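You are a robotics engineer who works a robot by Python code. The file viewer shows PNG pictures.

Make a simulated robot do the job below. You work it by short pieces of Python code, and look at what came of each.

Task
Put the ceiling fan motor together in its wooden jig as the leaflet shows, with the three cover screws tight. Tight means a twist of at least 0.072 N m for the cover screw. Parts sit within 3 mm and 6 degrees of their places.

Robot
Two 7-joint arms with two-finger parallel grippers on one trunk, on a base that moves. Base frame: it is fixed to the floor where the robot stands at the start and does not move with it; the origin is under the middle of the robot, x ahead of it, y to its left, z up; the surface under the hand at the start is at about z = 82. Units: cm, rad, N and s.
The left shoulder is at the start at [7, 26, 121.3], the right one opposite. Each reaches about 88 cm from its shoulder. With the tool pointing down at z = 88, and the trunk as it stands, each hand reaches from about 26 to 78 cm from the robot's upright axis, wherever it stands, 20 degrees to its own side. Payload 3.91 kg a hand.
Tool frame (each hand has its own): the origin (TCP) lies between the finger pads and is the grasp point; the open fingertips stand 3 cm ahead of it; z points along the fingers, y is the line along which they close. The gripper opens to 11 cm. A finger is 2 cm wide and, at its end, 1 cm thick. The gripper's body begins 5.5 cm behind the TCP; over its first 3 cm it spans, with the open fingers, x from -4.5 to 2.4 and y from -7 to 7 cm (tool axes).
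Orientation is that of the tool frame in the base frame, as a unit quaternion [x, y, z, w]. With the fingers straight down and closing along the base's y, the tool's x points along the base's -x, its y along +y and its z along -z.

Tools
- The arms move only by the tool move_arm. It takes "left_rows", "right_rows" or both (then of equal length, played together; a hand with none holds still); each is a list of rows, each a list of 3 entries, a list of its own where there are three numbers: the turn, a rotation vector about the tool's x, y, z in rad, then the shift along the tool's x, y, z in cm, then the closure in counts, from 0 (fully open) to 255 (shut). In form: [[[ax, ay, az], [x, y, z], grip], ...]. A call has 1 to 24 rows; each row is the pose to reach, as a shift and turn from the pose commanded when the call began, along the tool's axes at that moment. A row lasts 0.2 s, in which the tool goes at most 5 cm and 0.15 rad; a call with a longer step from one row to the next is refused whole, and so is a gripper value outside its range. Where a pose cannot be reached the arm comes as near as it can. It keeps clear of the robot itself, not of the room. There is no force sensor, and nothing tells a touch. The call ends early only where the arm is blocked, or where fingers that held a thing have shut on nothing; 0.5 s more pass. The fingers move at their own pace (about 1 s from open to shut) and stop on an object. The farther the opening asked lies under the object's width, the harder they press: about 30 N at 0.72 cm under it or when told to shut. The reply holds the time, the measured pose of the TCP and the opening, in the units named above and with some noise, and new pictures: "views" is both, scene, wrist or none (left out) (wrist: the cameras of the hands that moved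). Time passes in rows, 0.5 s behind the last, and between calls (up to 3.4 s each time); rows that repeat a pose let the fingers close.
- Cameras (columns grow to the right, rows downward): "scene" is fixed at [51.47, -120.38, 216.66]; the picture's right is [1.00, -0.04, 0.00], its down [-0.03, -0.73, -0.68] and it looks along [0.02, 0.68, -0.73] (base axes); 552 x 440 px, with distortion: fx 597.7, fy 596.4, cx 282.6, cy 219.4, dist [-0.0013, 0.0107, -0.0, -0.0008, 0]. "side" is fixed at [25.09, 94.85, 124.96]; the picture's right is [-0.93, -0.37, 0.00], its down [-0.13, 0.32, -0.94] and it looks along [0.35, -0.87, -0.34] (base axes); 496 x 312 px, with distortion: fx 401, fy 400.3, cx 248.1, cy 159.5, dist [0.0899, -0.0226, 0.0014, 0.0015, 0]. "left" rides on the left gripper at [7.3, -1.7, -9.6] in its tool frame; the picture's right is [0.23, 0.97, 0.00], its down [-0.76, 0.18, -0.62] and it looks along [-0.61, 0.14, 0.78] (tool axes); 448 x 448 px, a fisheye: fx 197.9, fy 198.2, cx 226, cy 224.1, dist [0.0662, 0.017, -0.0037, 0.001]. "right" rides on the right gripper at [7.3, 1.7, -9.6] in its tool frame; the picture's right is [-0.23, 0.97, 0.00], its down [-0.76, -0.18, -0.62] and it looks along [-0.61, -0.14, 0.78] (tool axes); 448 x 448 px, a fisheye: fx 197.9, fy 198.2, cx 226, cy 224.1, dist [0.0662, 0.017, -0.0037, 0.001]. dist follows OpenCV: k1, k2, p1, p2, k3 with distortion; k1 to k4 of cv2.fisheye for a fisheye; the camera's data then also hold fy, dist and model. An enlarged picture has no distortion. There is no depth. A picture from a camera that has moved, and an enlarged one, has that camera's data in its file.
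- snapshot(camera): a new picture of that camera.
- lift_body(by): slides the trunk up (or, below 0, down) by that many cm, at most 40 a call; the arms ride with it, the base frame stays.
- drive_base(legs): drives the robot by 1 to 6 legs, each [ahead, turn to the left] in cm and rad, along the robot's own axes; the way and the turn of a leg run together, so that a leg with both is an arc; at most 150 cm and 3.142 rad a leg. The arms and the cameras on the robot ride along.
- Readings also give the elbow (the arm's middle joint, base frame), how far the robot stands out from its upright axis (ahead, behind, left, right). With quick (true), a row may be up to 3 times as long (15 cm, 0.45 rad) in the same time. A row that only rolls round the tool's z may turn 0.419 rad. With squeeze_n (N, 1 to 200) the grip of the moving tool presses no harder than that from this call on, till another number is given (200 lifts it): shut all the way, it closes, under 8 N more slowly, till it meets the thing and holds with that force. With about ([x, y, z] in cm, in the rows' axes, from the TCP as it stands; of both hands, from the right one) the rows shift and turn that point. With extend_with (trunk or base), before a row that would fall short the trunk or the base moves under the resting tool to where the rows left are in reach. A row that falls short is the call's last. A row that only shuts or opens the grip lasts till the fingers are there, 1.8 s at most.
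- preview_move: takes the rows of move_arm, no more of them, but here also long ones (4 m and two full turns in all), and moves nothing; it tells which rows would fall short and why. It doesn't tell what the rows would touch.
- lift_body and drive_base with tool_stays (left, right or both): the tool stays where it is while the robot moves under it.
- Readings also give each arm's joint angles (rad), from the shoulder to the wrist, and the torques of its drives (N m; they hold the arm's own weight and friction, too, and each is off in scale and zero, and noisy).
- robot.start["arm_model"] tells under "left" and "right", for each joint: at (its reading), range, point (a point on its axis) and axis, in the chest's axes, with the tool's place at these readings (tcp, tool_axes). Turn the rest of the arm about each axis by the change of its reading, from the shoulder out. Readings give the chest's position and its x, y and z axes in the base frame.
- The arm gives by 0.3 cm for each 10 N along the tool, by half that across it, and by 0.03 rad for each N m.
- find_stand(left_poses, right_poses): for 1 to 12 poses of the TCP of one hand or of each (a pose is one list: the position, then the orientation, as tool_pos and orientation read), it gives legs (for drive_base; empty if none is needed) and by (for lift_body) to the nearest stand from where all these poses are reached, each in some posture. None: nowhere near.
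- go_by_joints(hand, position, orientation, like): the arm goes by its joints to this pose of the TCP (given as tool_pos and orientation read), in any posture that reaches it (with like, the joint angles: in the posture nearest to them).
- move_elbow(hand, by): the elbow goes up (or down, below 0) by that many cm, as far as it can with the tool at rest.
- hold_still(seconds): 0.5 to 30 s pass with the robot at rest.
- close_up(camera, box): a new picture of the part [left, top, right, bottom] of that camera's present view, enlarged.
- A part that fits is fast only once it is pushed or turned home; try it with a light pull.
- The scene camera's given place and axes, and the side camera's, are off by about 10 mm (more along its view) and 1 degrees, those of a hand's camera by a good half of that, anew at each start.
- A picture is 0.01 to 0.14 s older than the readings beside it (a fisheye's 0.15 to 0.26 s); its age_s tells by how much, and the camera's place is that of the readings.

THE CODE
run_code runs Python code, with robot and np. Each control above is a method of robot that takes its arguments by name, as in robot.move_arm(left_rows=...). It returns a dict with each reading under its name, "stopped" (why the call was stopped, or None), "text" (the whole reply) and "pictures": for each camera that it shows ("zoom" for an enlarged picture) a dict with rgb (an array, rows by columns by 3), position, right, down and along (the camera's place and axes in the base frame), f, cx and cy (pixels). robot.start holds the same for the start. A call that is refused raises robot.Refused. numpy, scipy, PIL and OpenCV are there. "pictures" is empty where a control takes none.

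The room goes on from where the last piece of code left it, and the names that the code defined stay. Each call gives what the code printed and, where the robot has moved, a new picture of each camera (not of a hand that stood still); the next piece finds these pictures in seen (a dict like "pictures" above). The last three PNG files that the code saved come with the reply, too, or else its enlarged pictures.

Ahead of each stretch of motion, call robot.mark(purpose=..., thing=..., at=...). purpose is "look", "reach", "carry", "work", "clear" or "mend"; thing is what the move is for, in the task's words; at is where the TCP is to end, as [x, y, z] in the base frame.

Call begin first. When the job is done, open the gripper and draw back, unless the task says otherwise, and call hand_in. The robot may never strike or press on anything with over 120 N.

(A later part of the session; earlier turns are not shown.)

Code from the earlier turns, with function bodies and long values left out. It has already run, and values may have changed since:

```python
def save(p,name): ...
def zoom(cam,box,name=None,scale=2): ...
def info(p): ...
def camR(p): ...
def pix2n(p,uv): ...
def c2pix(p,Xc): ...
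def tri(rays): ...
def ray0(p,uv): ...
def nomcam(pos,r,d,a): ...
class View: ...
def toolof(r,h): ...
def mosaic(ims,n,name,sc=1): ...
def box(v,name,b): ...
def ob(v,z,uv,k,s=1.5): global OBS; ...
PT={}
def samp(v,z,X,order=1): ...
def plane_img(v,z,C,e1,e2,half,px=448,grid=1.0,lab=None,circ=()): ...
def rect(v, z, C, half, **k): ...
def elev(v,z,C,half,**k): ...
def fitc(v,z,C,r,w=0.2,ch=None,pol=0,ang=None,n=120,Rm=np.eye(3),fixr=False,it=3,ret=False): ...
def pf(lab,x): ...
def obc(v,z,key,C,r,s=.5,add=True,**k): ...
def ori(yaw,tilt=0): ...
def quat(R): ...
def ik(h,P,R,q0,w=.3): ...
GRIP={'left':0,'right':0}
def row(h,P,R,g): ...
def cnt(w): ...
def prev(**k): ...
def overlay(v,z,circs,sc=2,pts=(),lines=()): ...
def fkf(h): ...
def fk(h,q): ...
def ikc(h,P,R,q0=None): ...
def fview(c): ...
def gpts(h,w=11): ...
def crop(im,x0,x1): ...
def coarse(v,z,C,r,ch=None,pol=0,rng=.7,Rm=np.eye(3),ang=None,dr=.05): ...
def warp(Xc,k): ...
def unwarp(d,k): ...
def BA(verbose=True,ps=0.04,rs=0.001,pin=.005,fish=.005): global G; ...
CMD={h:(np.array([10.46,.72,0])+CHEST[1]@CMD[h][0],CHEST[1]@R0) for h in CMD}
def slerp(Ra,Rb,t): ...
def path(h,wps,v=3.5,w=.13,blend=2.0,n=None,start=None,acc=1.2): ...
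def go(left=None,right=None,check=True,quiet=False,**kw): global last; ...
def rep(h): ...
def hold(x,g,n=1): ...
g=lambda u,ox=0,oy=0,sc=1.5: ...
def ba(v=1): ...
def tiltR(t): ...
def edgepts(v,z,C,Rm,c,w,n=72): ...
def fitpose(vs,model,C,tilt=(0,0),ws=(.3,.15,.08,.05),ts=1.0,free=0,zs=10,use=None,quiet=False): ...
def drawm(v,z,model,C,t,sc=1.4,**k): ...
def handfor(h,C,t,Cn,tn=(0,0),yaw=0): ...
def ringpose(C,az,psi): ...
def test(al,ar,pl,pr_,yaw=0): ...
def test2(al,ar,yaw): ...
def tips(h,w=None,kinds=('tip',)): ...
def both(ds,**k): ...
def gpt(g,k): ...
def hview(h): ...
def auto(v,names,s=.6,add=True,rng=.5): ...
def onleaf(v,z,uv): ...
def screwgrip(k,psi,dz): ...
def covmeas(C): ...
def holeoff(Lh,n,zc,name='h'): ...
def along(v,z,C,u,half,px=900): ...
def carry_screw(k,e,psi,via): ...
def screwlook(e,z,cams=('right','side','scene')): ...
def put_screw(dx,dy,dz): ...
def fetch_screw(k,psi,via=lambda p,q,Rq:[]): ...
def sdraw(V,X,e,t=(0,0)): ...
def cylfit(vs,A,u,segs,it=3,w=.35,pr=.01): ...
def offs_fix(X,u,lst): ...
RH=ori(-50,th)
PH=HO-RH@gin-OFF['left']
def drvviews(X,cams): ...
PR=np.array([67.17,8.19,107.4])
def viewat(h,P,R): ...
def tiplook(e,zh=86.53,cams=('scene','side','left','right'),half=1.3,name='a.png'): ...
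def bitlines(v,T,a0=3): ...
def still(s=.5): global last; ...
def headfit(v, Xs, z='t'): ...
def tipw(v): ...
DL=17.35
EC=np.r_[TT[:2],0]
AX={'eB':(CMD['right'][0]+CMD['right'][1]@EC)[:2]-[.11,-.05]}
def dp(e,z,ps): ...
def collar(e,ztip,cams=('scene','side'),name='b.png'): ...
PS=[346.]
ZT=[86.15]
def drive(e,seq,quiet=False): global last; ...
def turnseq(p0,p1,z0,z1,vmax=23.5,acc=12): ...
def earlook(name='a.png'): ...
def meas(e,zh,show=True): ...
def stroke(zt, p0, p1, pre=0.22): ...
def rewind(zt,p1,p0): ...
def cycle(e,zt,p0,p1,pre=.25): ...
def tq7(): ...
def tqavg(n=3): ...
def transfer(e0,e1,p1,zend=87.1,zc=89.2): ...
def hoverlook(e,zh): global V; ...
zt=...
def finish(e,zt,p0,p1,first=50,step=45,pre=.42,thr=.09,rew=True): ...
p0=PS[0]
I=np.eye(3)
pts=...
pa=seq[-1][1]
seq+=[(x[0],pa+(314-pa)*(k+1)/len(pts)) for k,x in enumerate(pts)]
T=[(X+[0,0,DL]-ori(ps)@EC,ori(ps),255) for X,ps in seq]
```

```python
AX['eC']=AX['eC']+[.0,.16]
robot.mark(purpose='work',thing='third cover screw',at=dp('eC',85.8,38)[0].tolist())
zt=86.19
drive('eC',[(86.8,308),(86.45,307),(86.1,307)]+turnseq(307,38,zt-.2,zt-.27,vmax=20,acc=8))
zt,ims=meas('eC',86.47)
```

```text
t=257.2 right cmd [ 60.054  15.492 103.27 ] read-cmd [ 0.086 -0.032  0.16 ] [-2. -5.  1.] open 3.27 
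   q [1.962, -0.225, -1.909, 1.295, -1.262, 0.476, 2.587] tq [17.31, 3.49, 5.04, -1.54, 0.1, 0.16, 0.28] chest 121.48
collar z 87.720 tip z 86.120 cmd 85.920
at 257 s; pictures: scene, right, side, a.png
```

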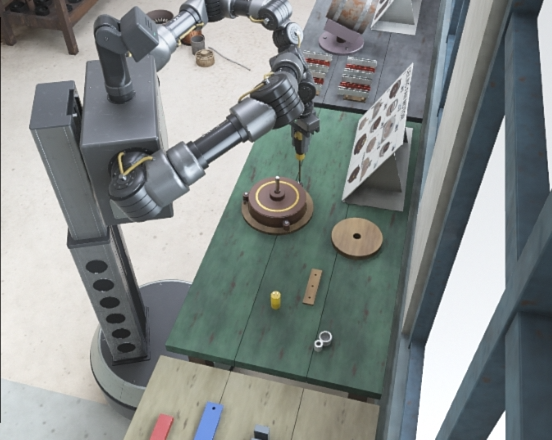

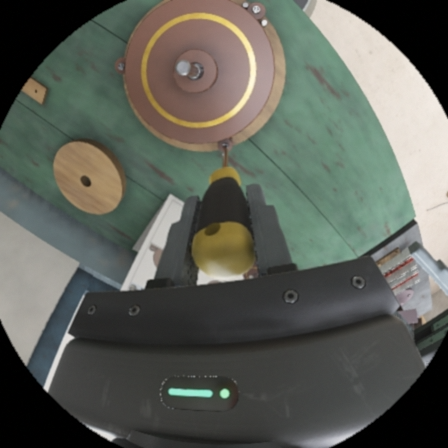

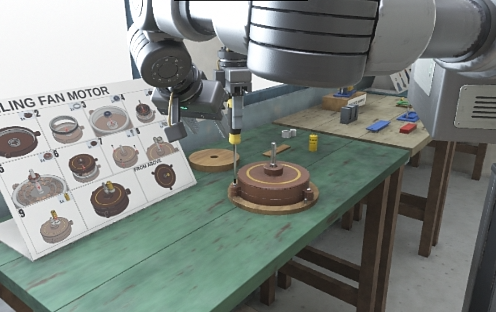

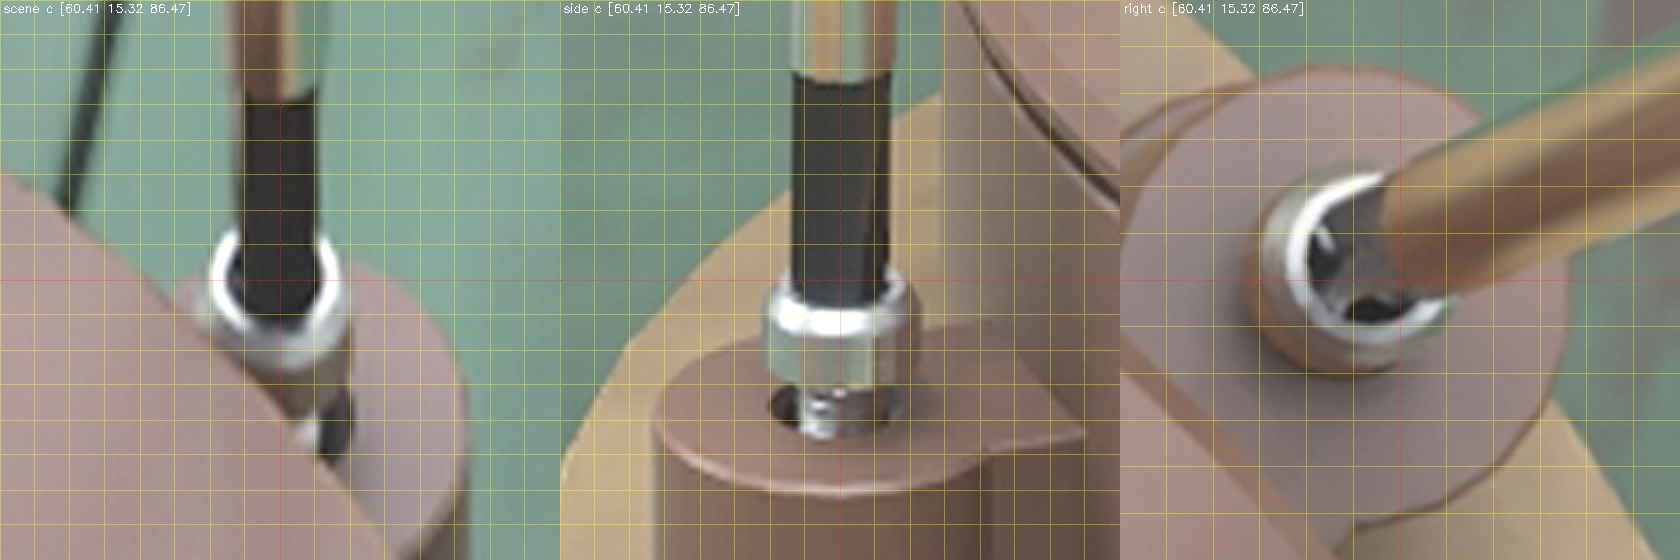

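```python
AX['eC']=AX['eC']+[.0,-.03]
drive('eC',rewind(zt,PS[0],313),quiet=True)
hoverlook('eC',86.45)
```

```text
t=261.1 right cmd [ 60.117  15.579 104.22 ] read-cmd [ 0.283 -0.109  0.02 ] [ 1. -3. -1.] open 3.27 
   q [2.117, -0.271, -2.15, 1.372, -0.932, 0.649, -2.042] tq [20.51, 6.23, 4.94, -3.87, -0.01, 0.05, 0.26] chest 121.54
[60.349 15.416 86.35 ] 24.458724245852686 tip [60.335 15.489 86.77 ] tip-head [-0.014  0.073  0.42 ]
at 261 s; pictures: scene, right, side, a.png, b.png
```

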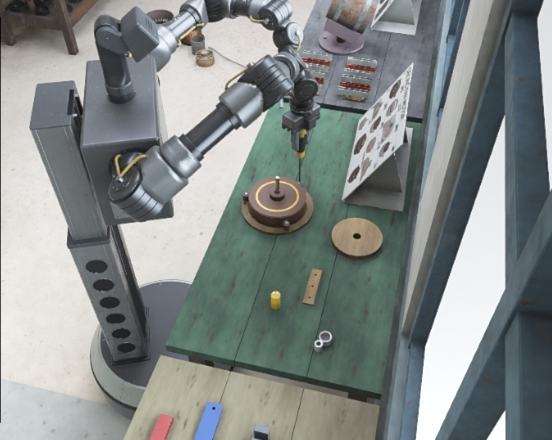

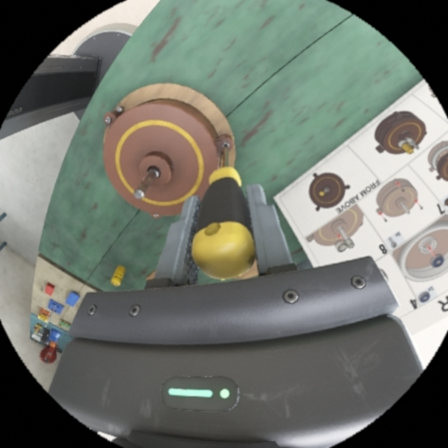

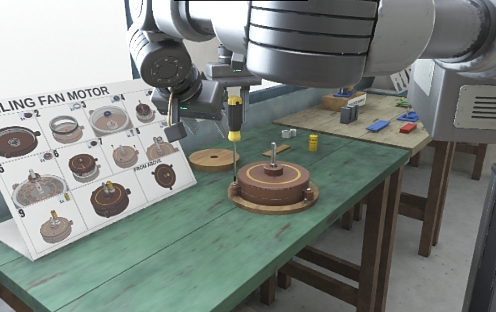

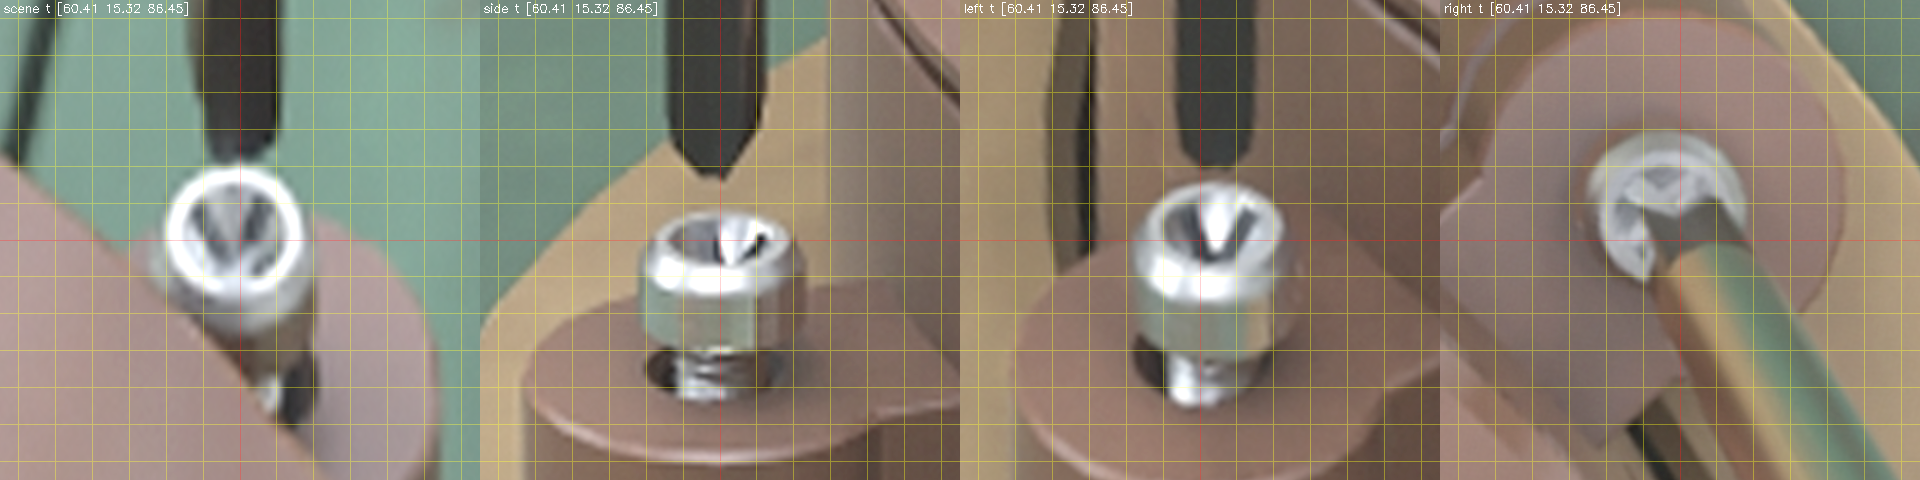

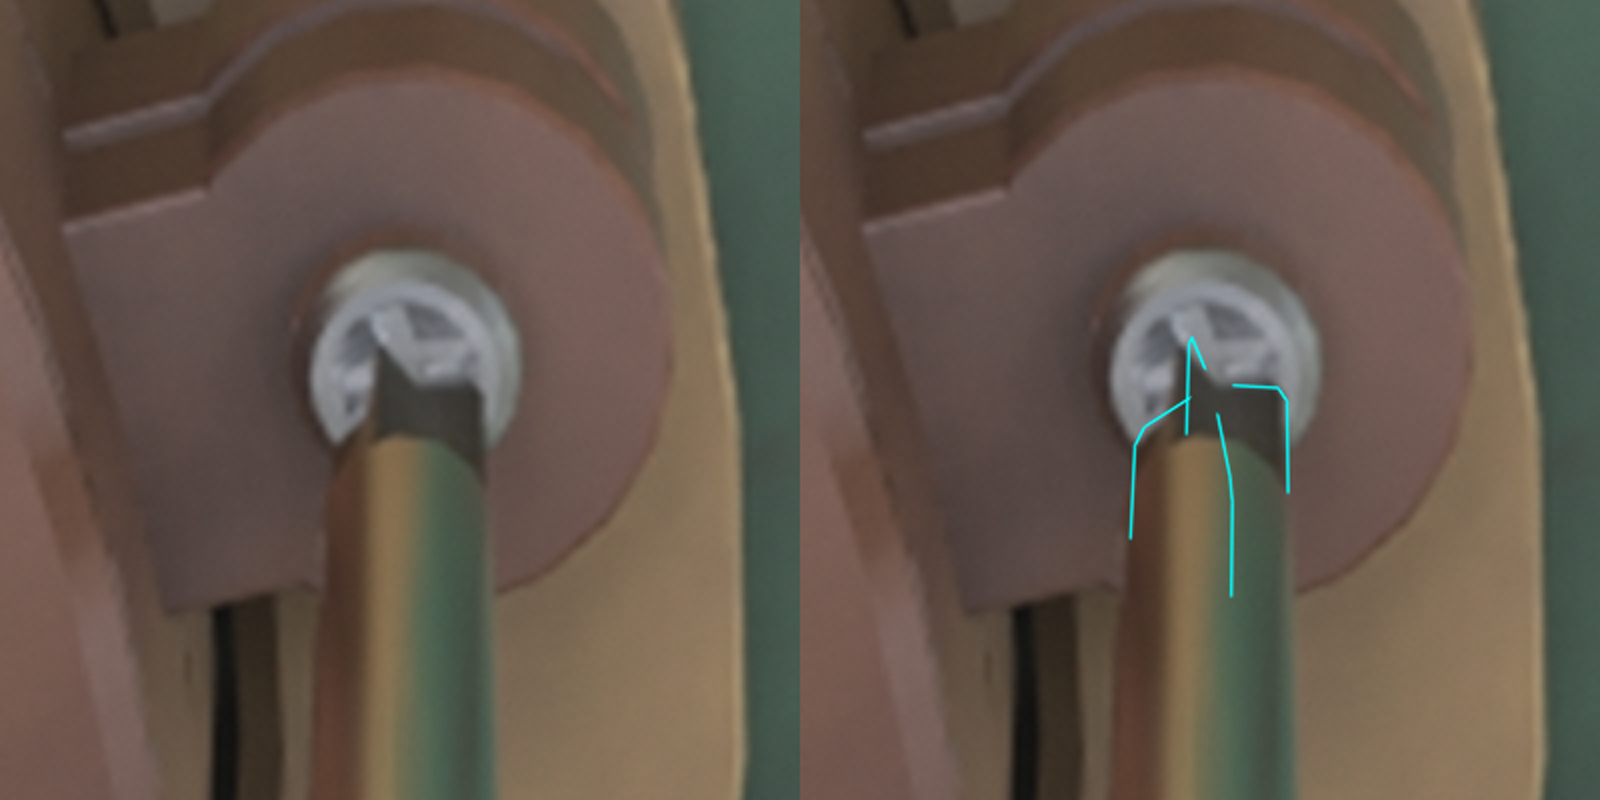

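```python
AX['eC']=AX['eC']+[.0,-.05]
IM=[]
for i in range(5):
    if i==0: drive('eC',stroke(zt,313,38,.25))
    else: cycle('eC',zt,313,38)
    z2,ims=meas('eC',zt+.27,False); IM+=ims[1:2]; d=zt-z2; zt=z2
    if not .03<d<.09 or abs(tq7()-.24)>.11: break
mosaic(IM+ims[2:],3,'a.png')
```

```text
t=264.8 right cmd [ 60.054  15.412 103.17 ] read-cmd [ 0.156 -0.002  0.33 ] [ 1. -4. -1.] open 3.27 
   q [1.957, -0.223, -1.908, 1.297, -1.262, 0.473, 2.587] tq [18.06, 3.93, 5.05, -1.59, 0.01, 0.03, 0.23] chest 121.56
collar z 87.655 tip z 86.055 cmd 85.820
t=271.7 right cmd [ 60.054  15.412 103.105] read-cmd [ 0.256 -0.022  0.325] [-1. -3.  1.] open 3.27 
   q [1.948, -0.222, -1.89, 1.288, -1.283, 0.463, 2.574] tq [17.77, 2.86, 5.42, -1.3, 0.05, 0.28, 0.22] chest 121.53
collar z 87.605 tip z 86.005 cmd 85.755
t=278.7 right cmd [ 60.054  15.412 103.055] read-cmd [ 0.146 -0.002  0.405] [-1. -3. -1.] open 3.27 
   q [1.95, -0.225, -1.899, 1.29, -1.276, 0.464, 2.581] tq [18.5, 2.6, 4.97, -1.42, -0.05, 0.2, 0.26] chest 121.4
collar z 87.545 tip z 85.945 cmd 85.705
t=285.7 right cmd [ 60.054  15.412 102.995] read-cmd [ 0.226 -0.022  0.335] [-1. -4.  1.] open 3.27 
   q [1.946, -0.225, -1.892, 1.286, -1.285, 0.461, 2.573] tq [17.63, 2.84, 5.59, -1.65, -0.04, 0.15, 0.27] chest 121.43
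collar z 87.485 tip z 85.885 cmd 85.645
t=292.5 right cmd [ 60.054  15.412 102.935] read-cmd [ 0.146 -0.152  0.315] [ 4. -5. -1.] open 3.27 
   q [1.948, -0.216, -1.894, 1.304, -1.271, 0.452, 2.59] tq [17.24, 3.31, 5.27, -0.92, -0.12, 0.47, 0.25] chest 121.51
collar z 87.430 tip z 85.830 cmd 85.585
at 293 s; pictures: scene, right, side, a.png
```

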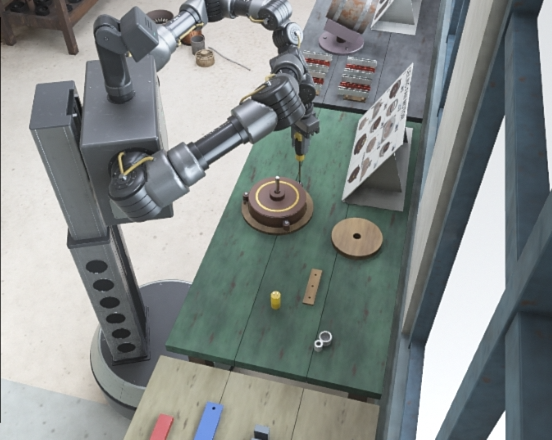

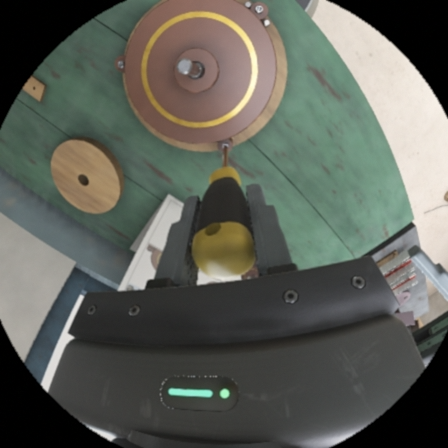

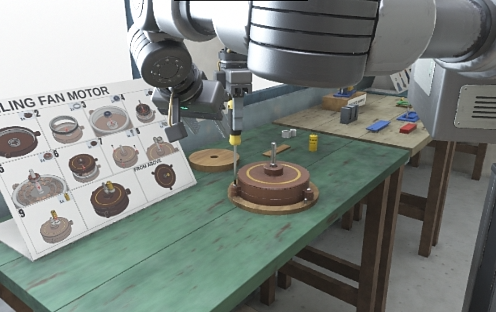

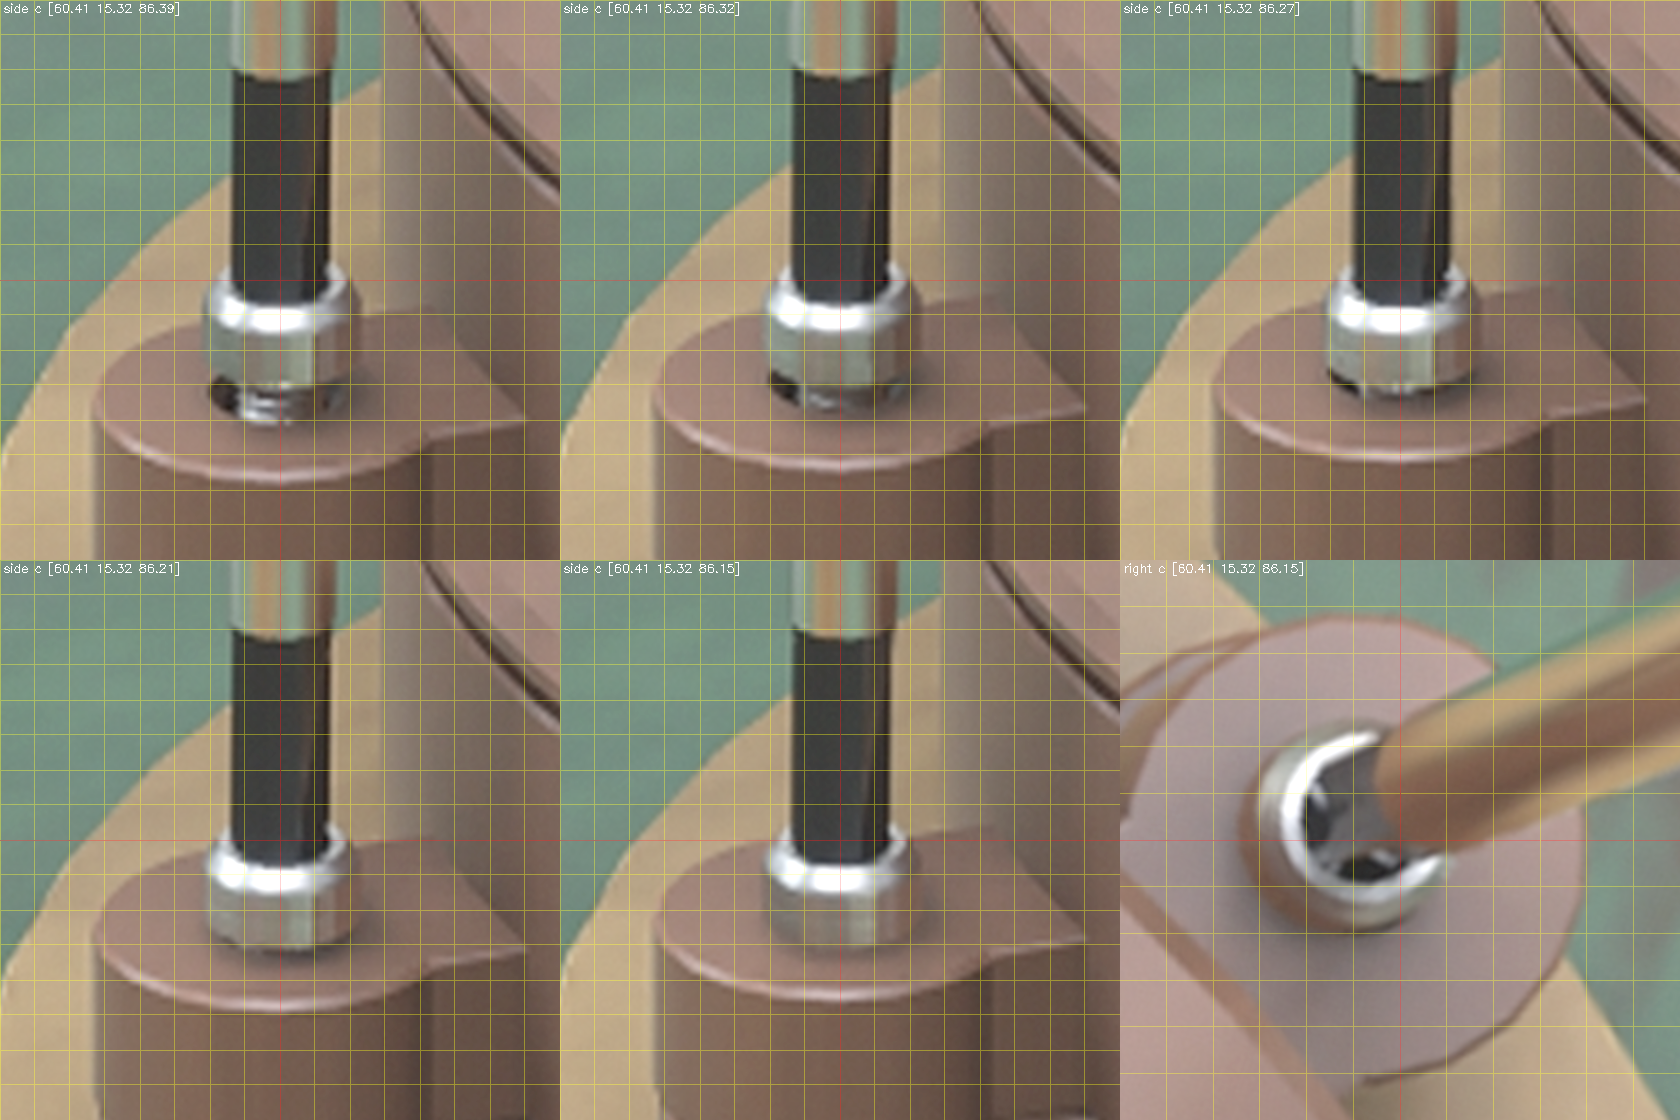

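```python
z2=finish('eC',zt,313,30,first=160,step=36,thr=.1); print(PS)
if tq7()>.34:
    drive('eC',[(ZT[0]-.02,PS[0]-10)])
    tqavg(3); meas('eC',86.13);
```

```text
t=298.6 right cmd [ 60.211  15.36  102.76 ] read-cmd [ 0.269 -0.01   0.6  ] [ 3. -5.  3.] open 3.27 
   q [1.976, -0.225, -1.948, 1.311, -1.211, 0.496, 0.6] tq [16.09, 3.07, 3.67, -0.75, -0.45, 0.37, 0.18] chest 121.37
collar z 87.400 tip z 85.800 cmd 85.410
t=299.5 right cmd [ 60.155  15.338 102.75 ] read-cmd [ 0.115 -0.048  0.47 ] [ 3. -7.  4.] open 3.26 
   q [1.974, -0.225, -1.948, 1.314, -1.211, 0.49, 1.229] tq [15.53, 2.23, 3.92, -0.75, -0.17, 0.51, 0.3] chest 121.42
collar z 87.395 tip z 85.795 cmd 85.400
t=300.2 right cmd [ 60.096  15.354 102.74 ] read-cmd [ 0.194 -0.174  0.44 ] [  3. -10.  13.] open 3.26 
   q [1.974, -0.222, -1.944, 1.323, -1.21, 0.483, 1.855] tq [16.22, 2.41, 3.71, -1.09, 0.08, 0.54, 0.51] chest 121.42
collar z 87.395 tip z 85.795 cmd 85.390
[np.float64(81.0)]
t=300.8 right cmd [ 60.082  15.364 102.72 ] read-cmd [ 0.228 -0.144  0.46 ] [ 2. -6. 16.] open 3.26 
   q [1.955, -0.22, -1.913, 1.306, -1.251, 0.466, 2.004] tq [15.47, 3.47, 4.23, -1.58, -0.11, 0.11, 0.76] chest 121.41
tq7 [0.76, 0.63, 0.54, 0.49] twist 0.376
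collar z 87.390 tip z 85.790 cmd 85.370
at 302 s; pictures: scene, right, side, a.png
```

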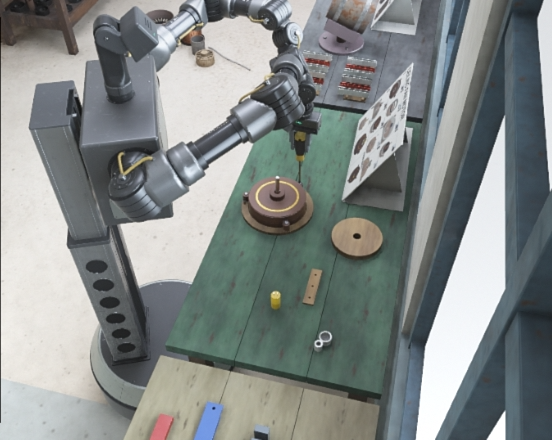

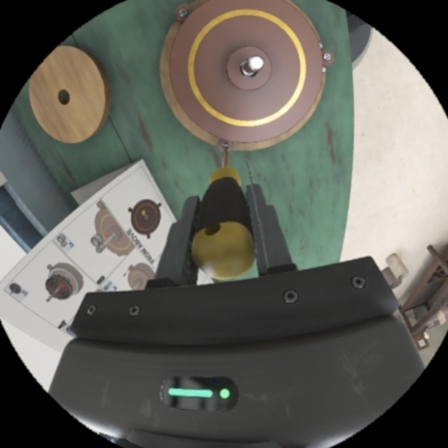

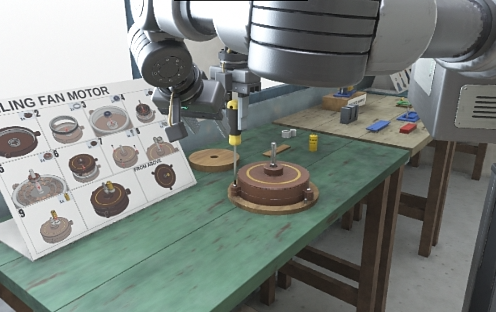

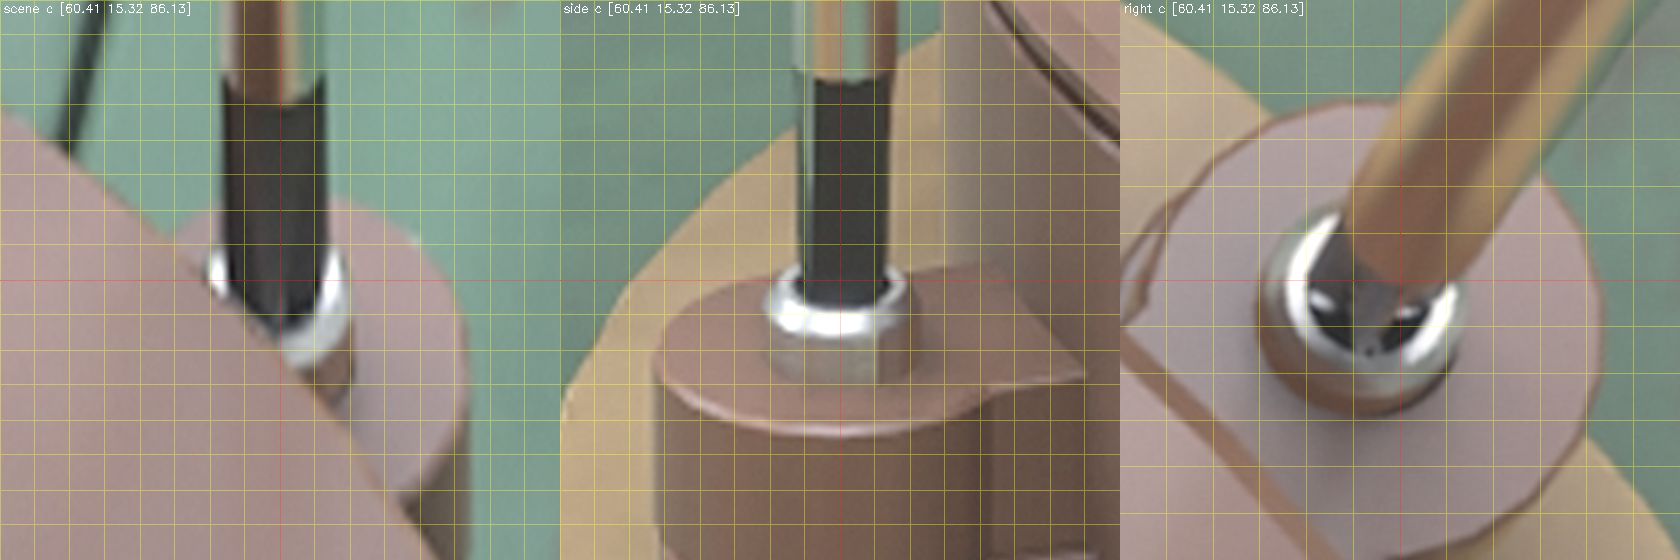

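```python
p0=PS[0]; a=AX['eC']
seq=[(np.r_[a,86.15],p0+3),(np.r_[a,87.0],p0+11)]+[(np.r_[a,87.0],p0+11+d) for d in np.cumsum([17,23,23,23,23,23,23,23,17])]
T=[(X+[0,0,DL]-ori(ps)@EC,ori(ps),255) for X,ps in seq]
T+=path('right',[(T[-1][0]+[1,-.5,2.2],ori(seq[-1][1]+7),None),(PR,ori(307),None)],v=2.6,blend=1.2,start=T[-1],acc=1.1)
Lp=path('left',[((58.5,24,105.5),ori(-66,-68),None),(PH-6.5*RH[:,2]+[0,0,.3],RH,None),(PH,RH,None)],blend=2.5,acc=1.0)
print(len(T),len(Lp),seq[-1][1],PH,PR)
n0=min(24-len(Lp),len(T)+4-len(Lp)); Lp=hold(CMD['left'],GRIP['left'],n0)+Lp
for k in range(len(Lp)): print(k,Lp[k][0].round(1),T[min(k,len(T)-1)][0].round(1))
robot.mark(purpose='carry',thing='screwdriver to the left hand',at=list(map(float,PR)))
go(left=Lp,right=T,check=False)
still()
V=drvviews(np.array([67.39,8.16,90.0]),('scene','side','left','right'))
u=np.array([0,0,1.]);X=np.array([67.39,8.16,90.0])
ims=[]
for c,v in V.items():
    ims+= [along(v,'s',X+[0,0,5],u,6),along(v,'h',X+[0,0,15.5],u,6)]
mosaic(ims,2,'a.png')
```

```text
18 13 277.0 [ 66.216   9.531 102.678] [ 67.17   8.19 107.4 ]
0 [ 58.  33. 106.] [ 60.1  15.4 103.5]
1 [ 58.  33. 106.] [ 60.1  15.4 104.4]
2 [ 58.  33. 106.] [ 60.1  15.3 104.4]
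3 [ 58.  33. 106.] [ 60.2  15.3 104.4]
4 [ 58.  33. 106.] [ 60.2  15.4 104.4]
5 [ 58.  33. 106.] [ 60.2  15.4 104.4]
6 [ 58.  33. 106.] [ 60.2  15.4 104.4]
7 [ 58.  33. 106.] [ 60.2  15.5 104.4]
8 [ 58.  33. 106.] [ 60.2  15.5 104.4]
9 [ 58.   32.6 106. ] [ 60.2  15.5 104.4]
10 [ 58.1  31.6 105.9] [ 60.2  15.5 104.4]
11 [ 58.2  30.1 105.8] [ 60.5  15.4 105. ]
12 [ 58.3  28.  105.7] [ 61.2  14.9 106.3]
13 [ 58.4  26.  105.6] [ 62.7  13.3 106.8]
14 [ 58.7  23.8 105.4] [ 64.2  11.6 107. ]
15 [ 59.5  21.2 104.9] [ 65.7   9.8 107.2]
16 [ 60.6  18.4 104.2] [ 66.8   8.6 107.3]
17 [ 61.6  15.7 103.6] [ 67.2   8.2 107.4]
18 [ 63.3  13.  103.2] [ 67.2   8.2 107.4]
19 [ 64.9  11.1 102.9] [ 67.2   8.2 107.4]
20 [ 65.8  10.  102.7] [ 67.2   8.2 107.4]
21 [ 66.2   9.5 102.7] [ 67.2   8.2 107.4]
t=307.1 left cmd [ 66.216   9.531 102.678] read-cmd [ 0.044 -0.041 -0.028] [ 4. -2. -3.] open 5.0 
   q [0.984, 0.611, -1.358, 1.941, 0.028, -0.262, 1.075] tq [18.03, 0.45, 8.43, 2.54, 2.31, 0.18, 0.49] chest 121.57
t=307.1 right cmd [ 67.17   8.19 107.4 ] read-cmd [ 0.26 -0.13 -0.17] [ 4. -2. -1.] open 3.26 
   q [2.136, -0.124, -2.234, 1.318, -0.977, 0.719, -2.164] tq [22.68, 4.81, 4.8, -4.18, -0.05, 0.15, 0.22] chest 121.57
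at 308 s; pictures: scene, right, left, side, a.png
```

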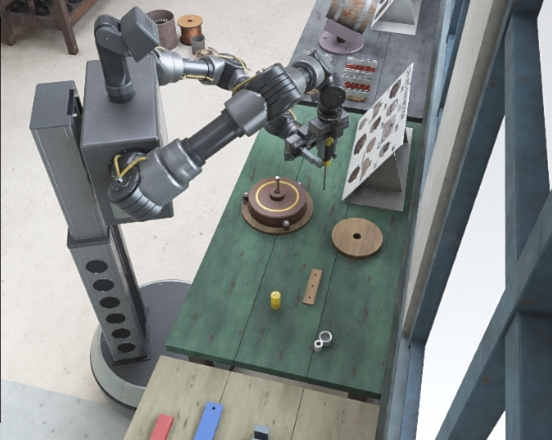

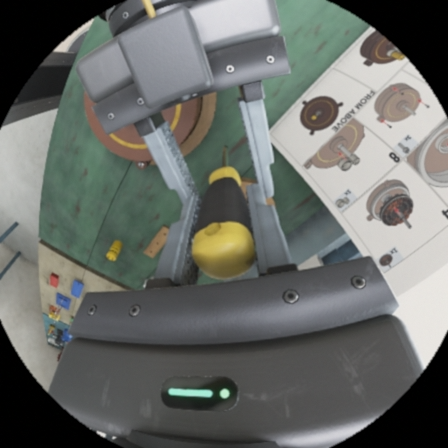

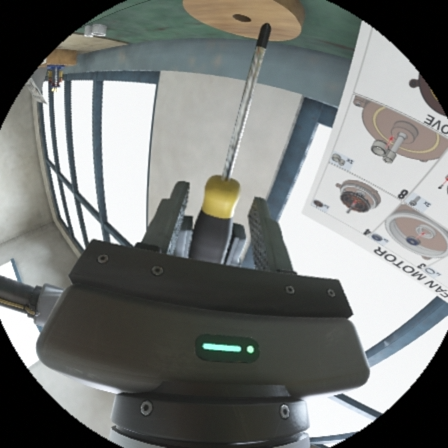

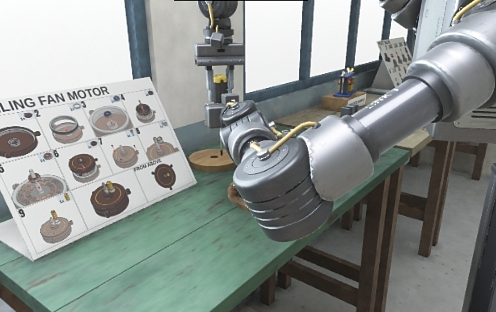

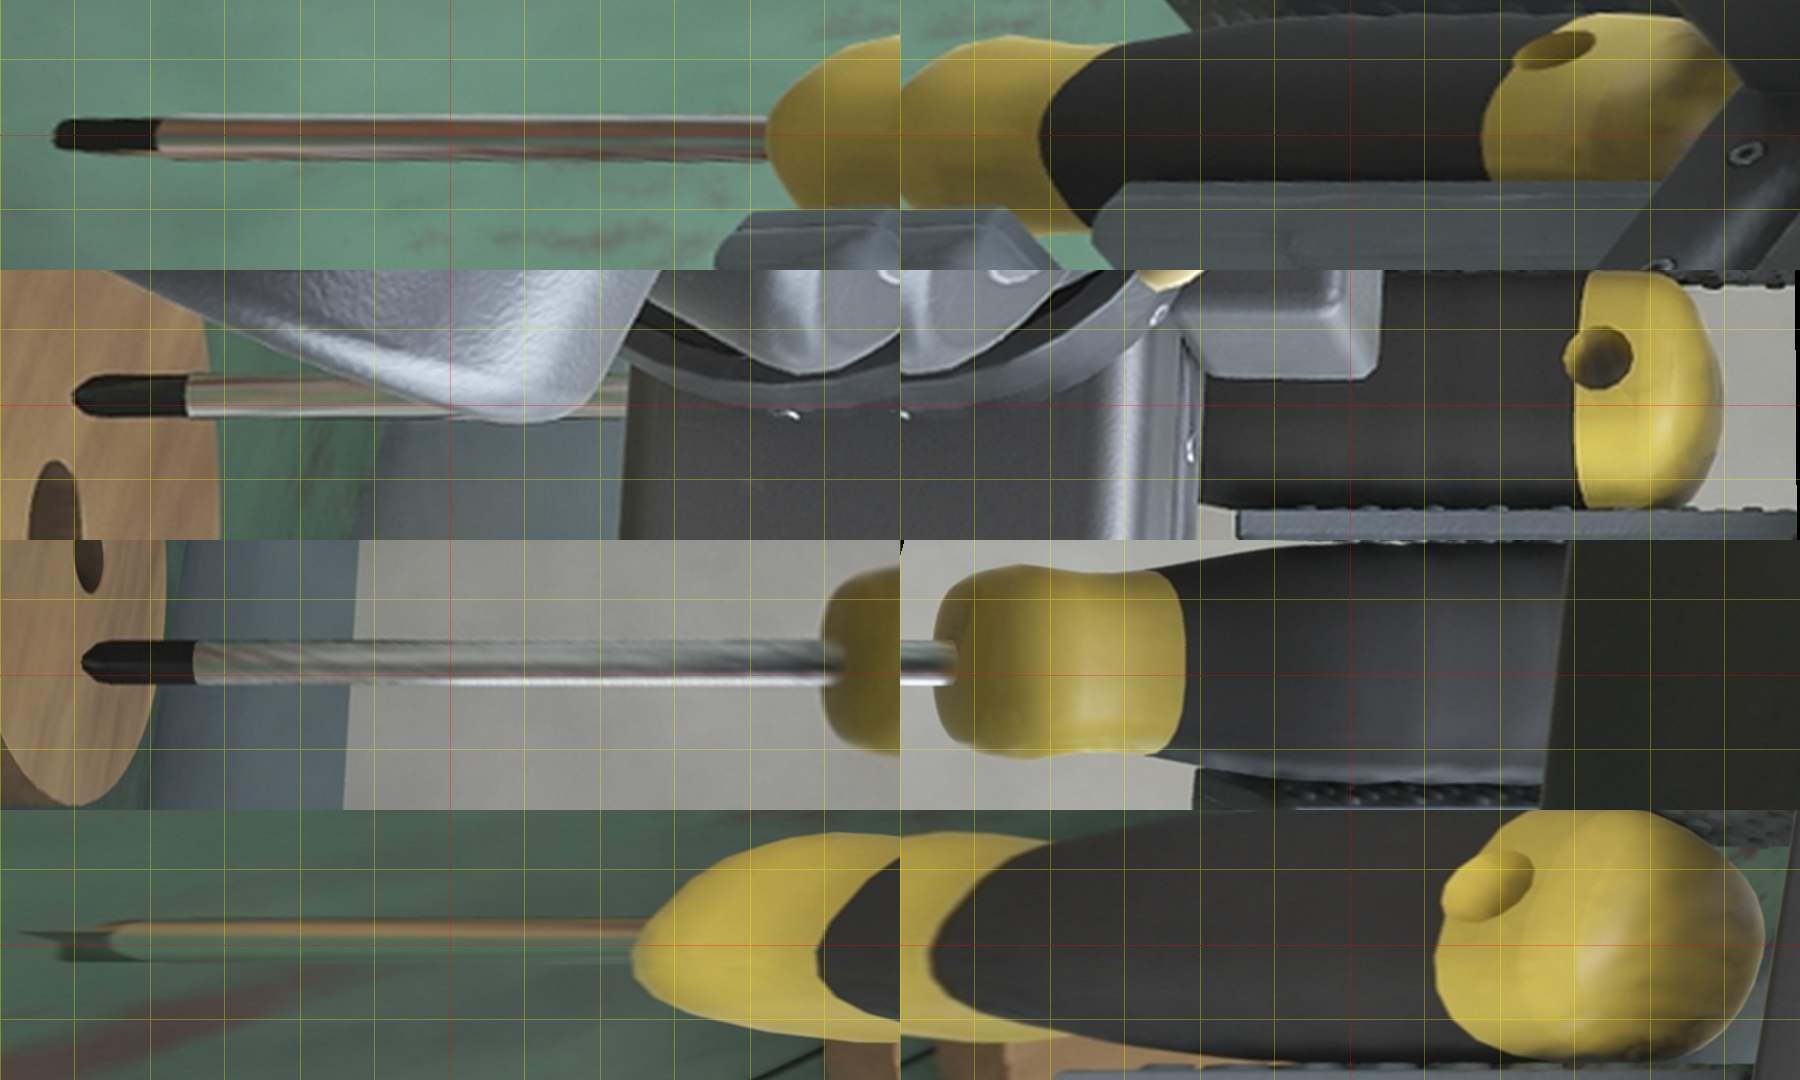

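```python
robot.mark(purpose='reach',thing='screwdriver',at=list(map(float,PH)))
go(left=hold(CMD['left'],255,1))
ims=[robot.close_up(camera='side',box=b)['pictures']['zoom']['rgb'] for b in([135,115,190,165],[25,190,85,250],[85,175,140,225],[135,155,195,200])]
mosaic(ims,2,'a.png',1.8)
ims=[]
VS={c:(fview(c) if c!='right' else hview(c)) for c in('scene','side','right')}
HC=(PT['slv']+PT['cup'])/2
for c,v in VS.items():
    ims.append(v.shoot('h',HC-[0,0,1],3.2,hz=1.3)['rgb'])
for c,v in VS.items():
    ims.append(v.shoot('c',PT['cap']-[0,0,2],1.6,hz=3.2)['rgb'])
mosaic(ims,3,'b.png',1.1)
```

```text
t=308.6 left cmd [ 66.216   9.531 102.678] read-cmd [-0.016  0.049 -0.018] [ 3. -1. -4.] open 2.72 
   q [0.983, 0.611, -1.358, 1.941, 0.028, -0.262, 1.075] tq [18.21, 0.62, 8.92, 1.14, 2.33, 0.0, 0.42] chest 121.57
at 309 s; pictures: scene, left, side, a.png, b.png
```

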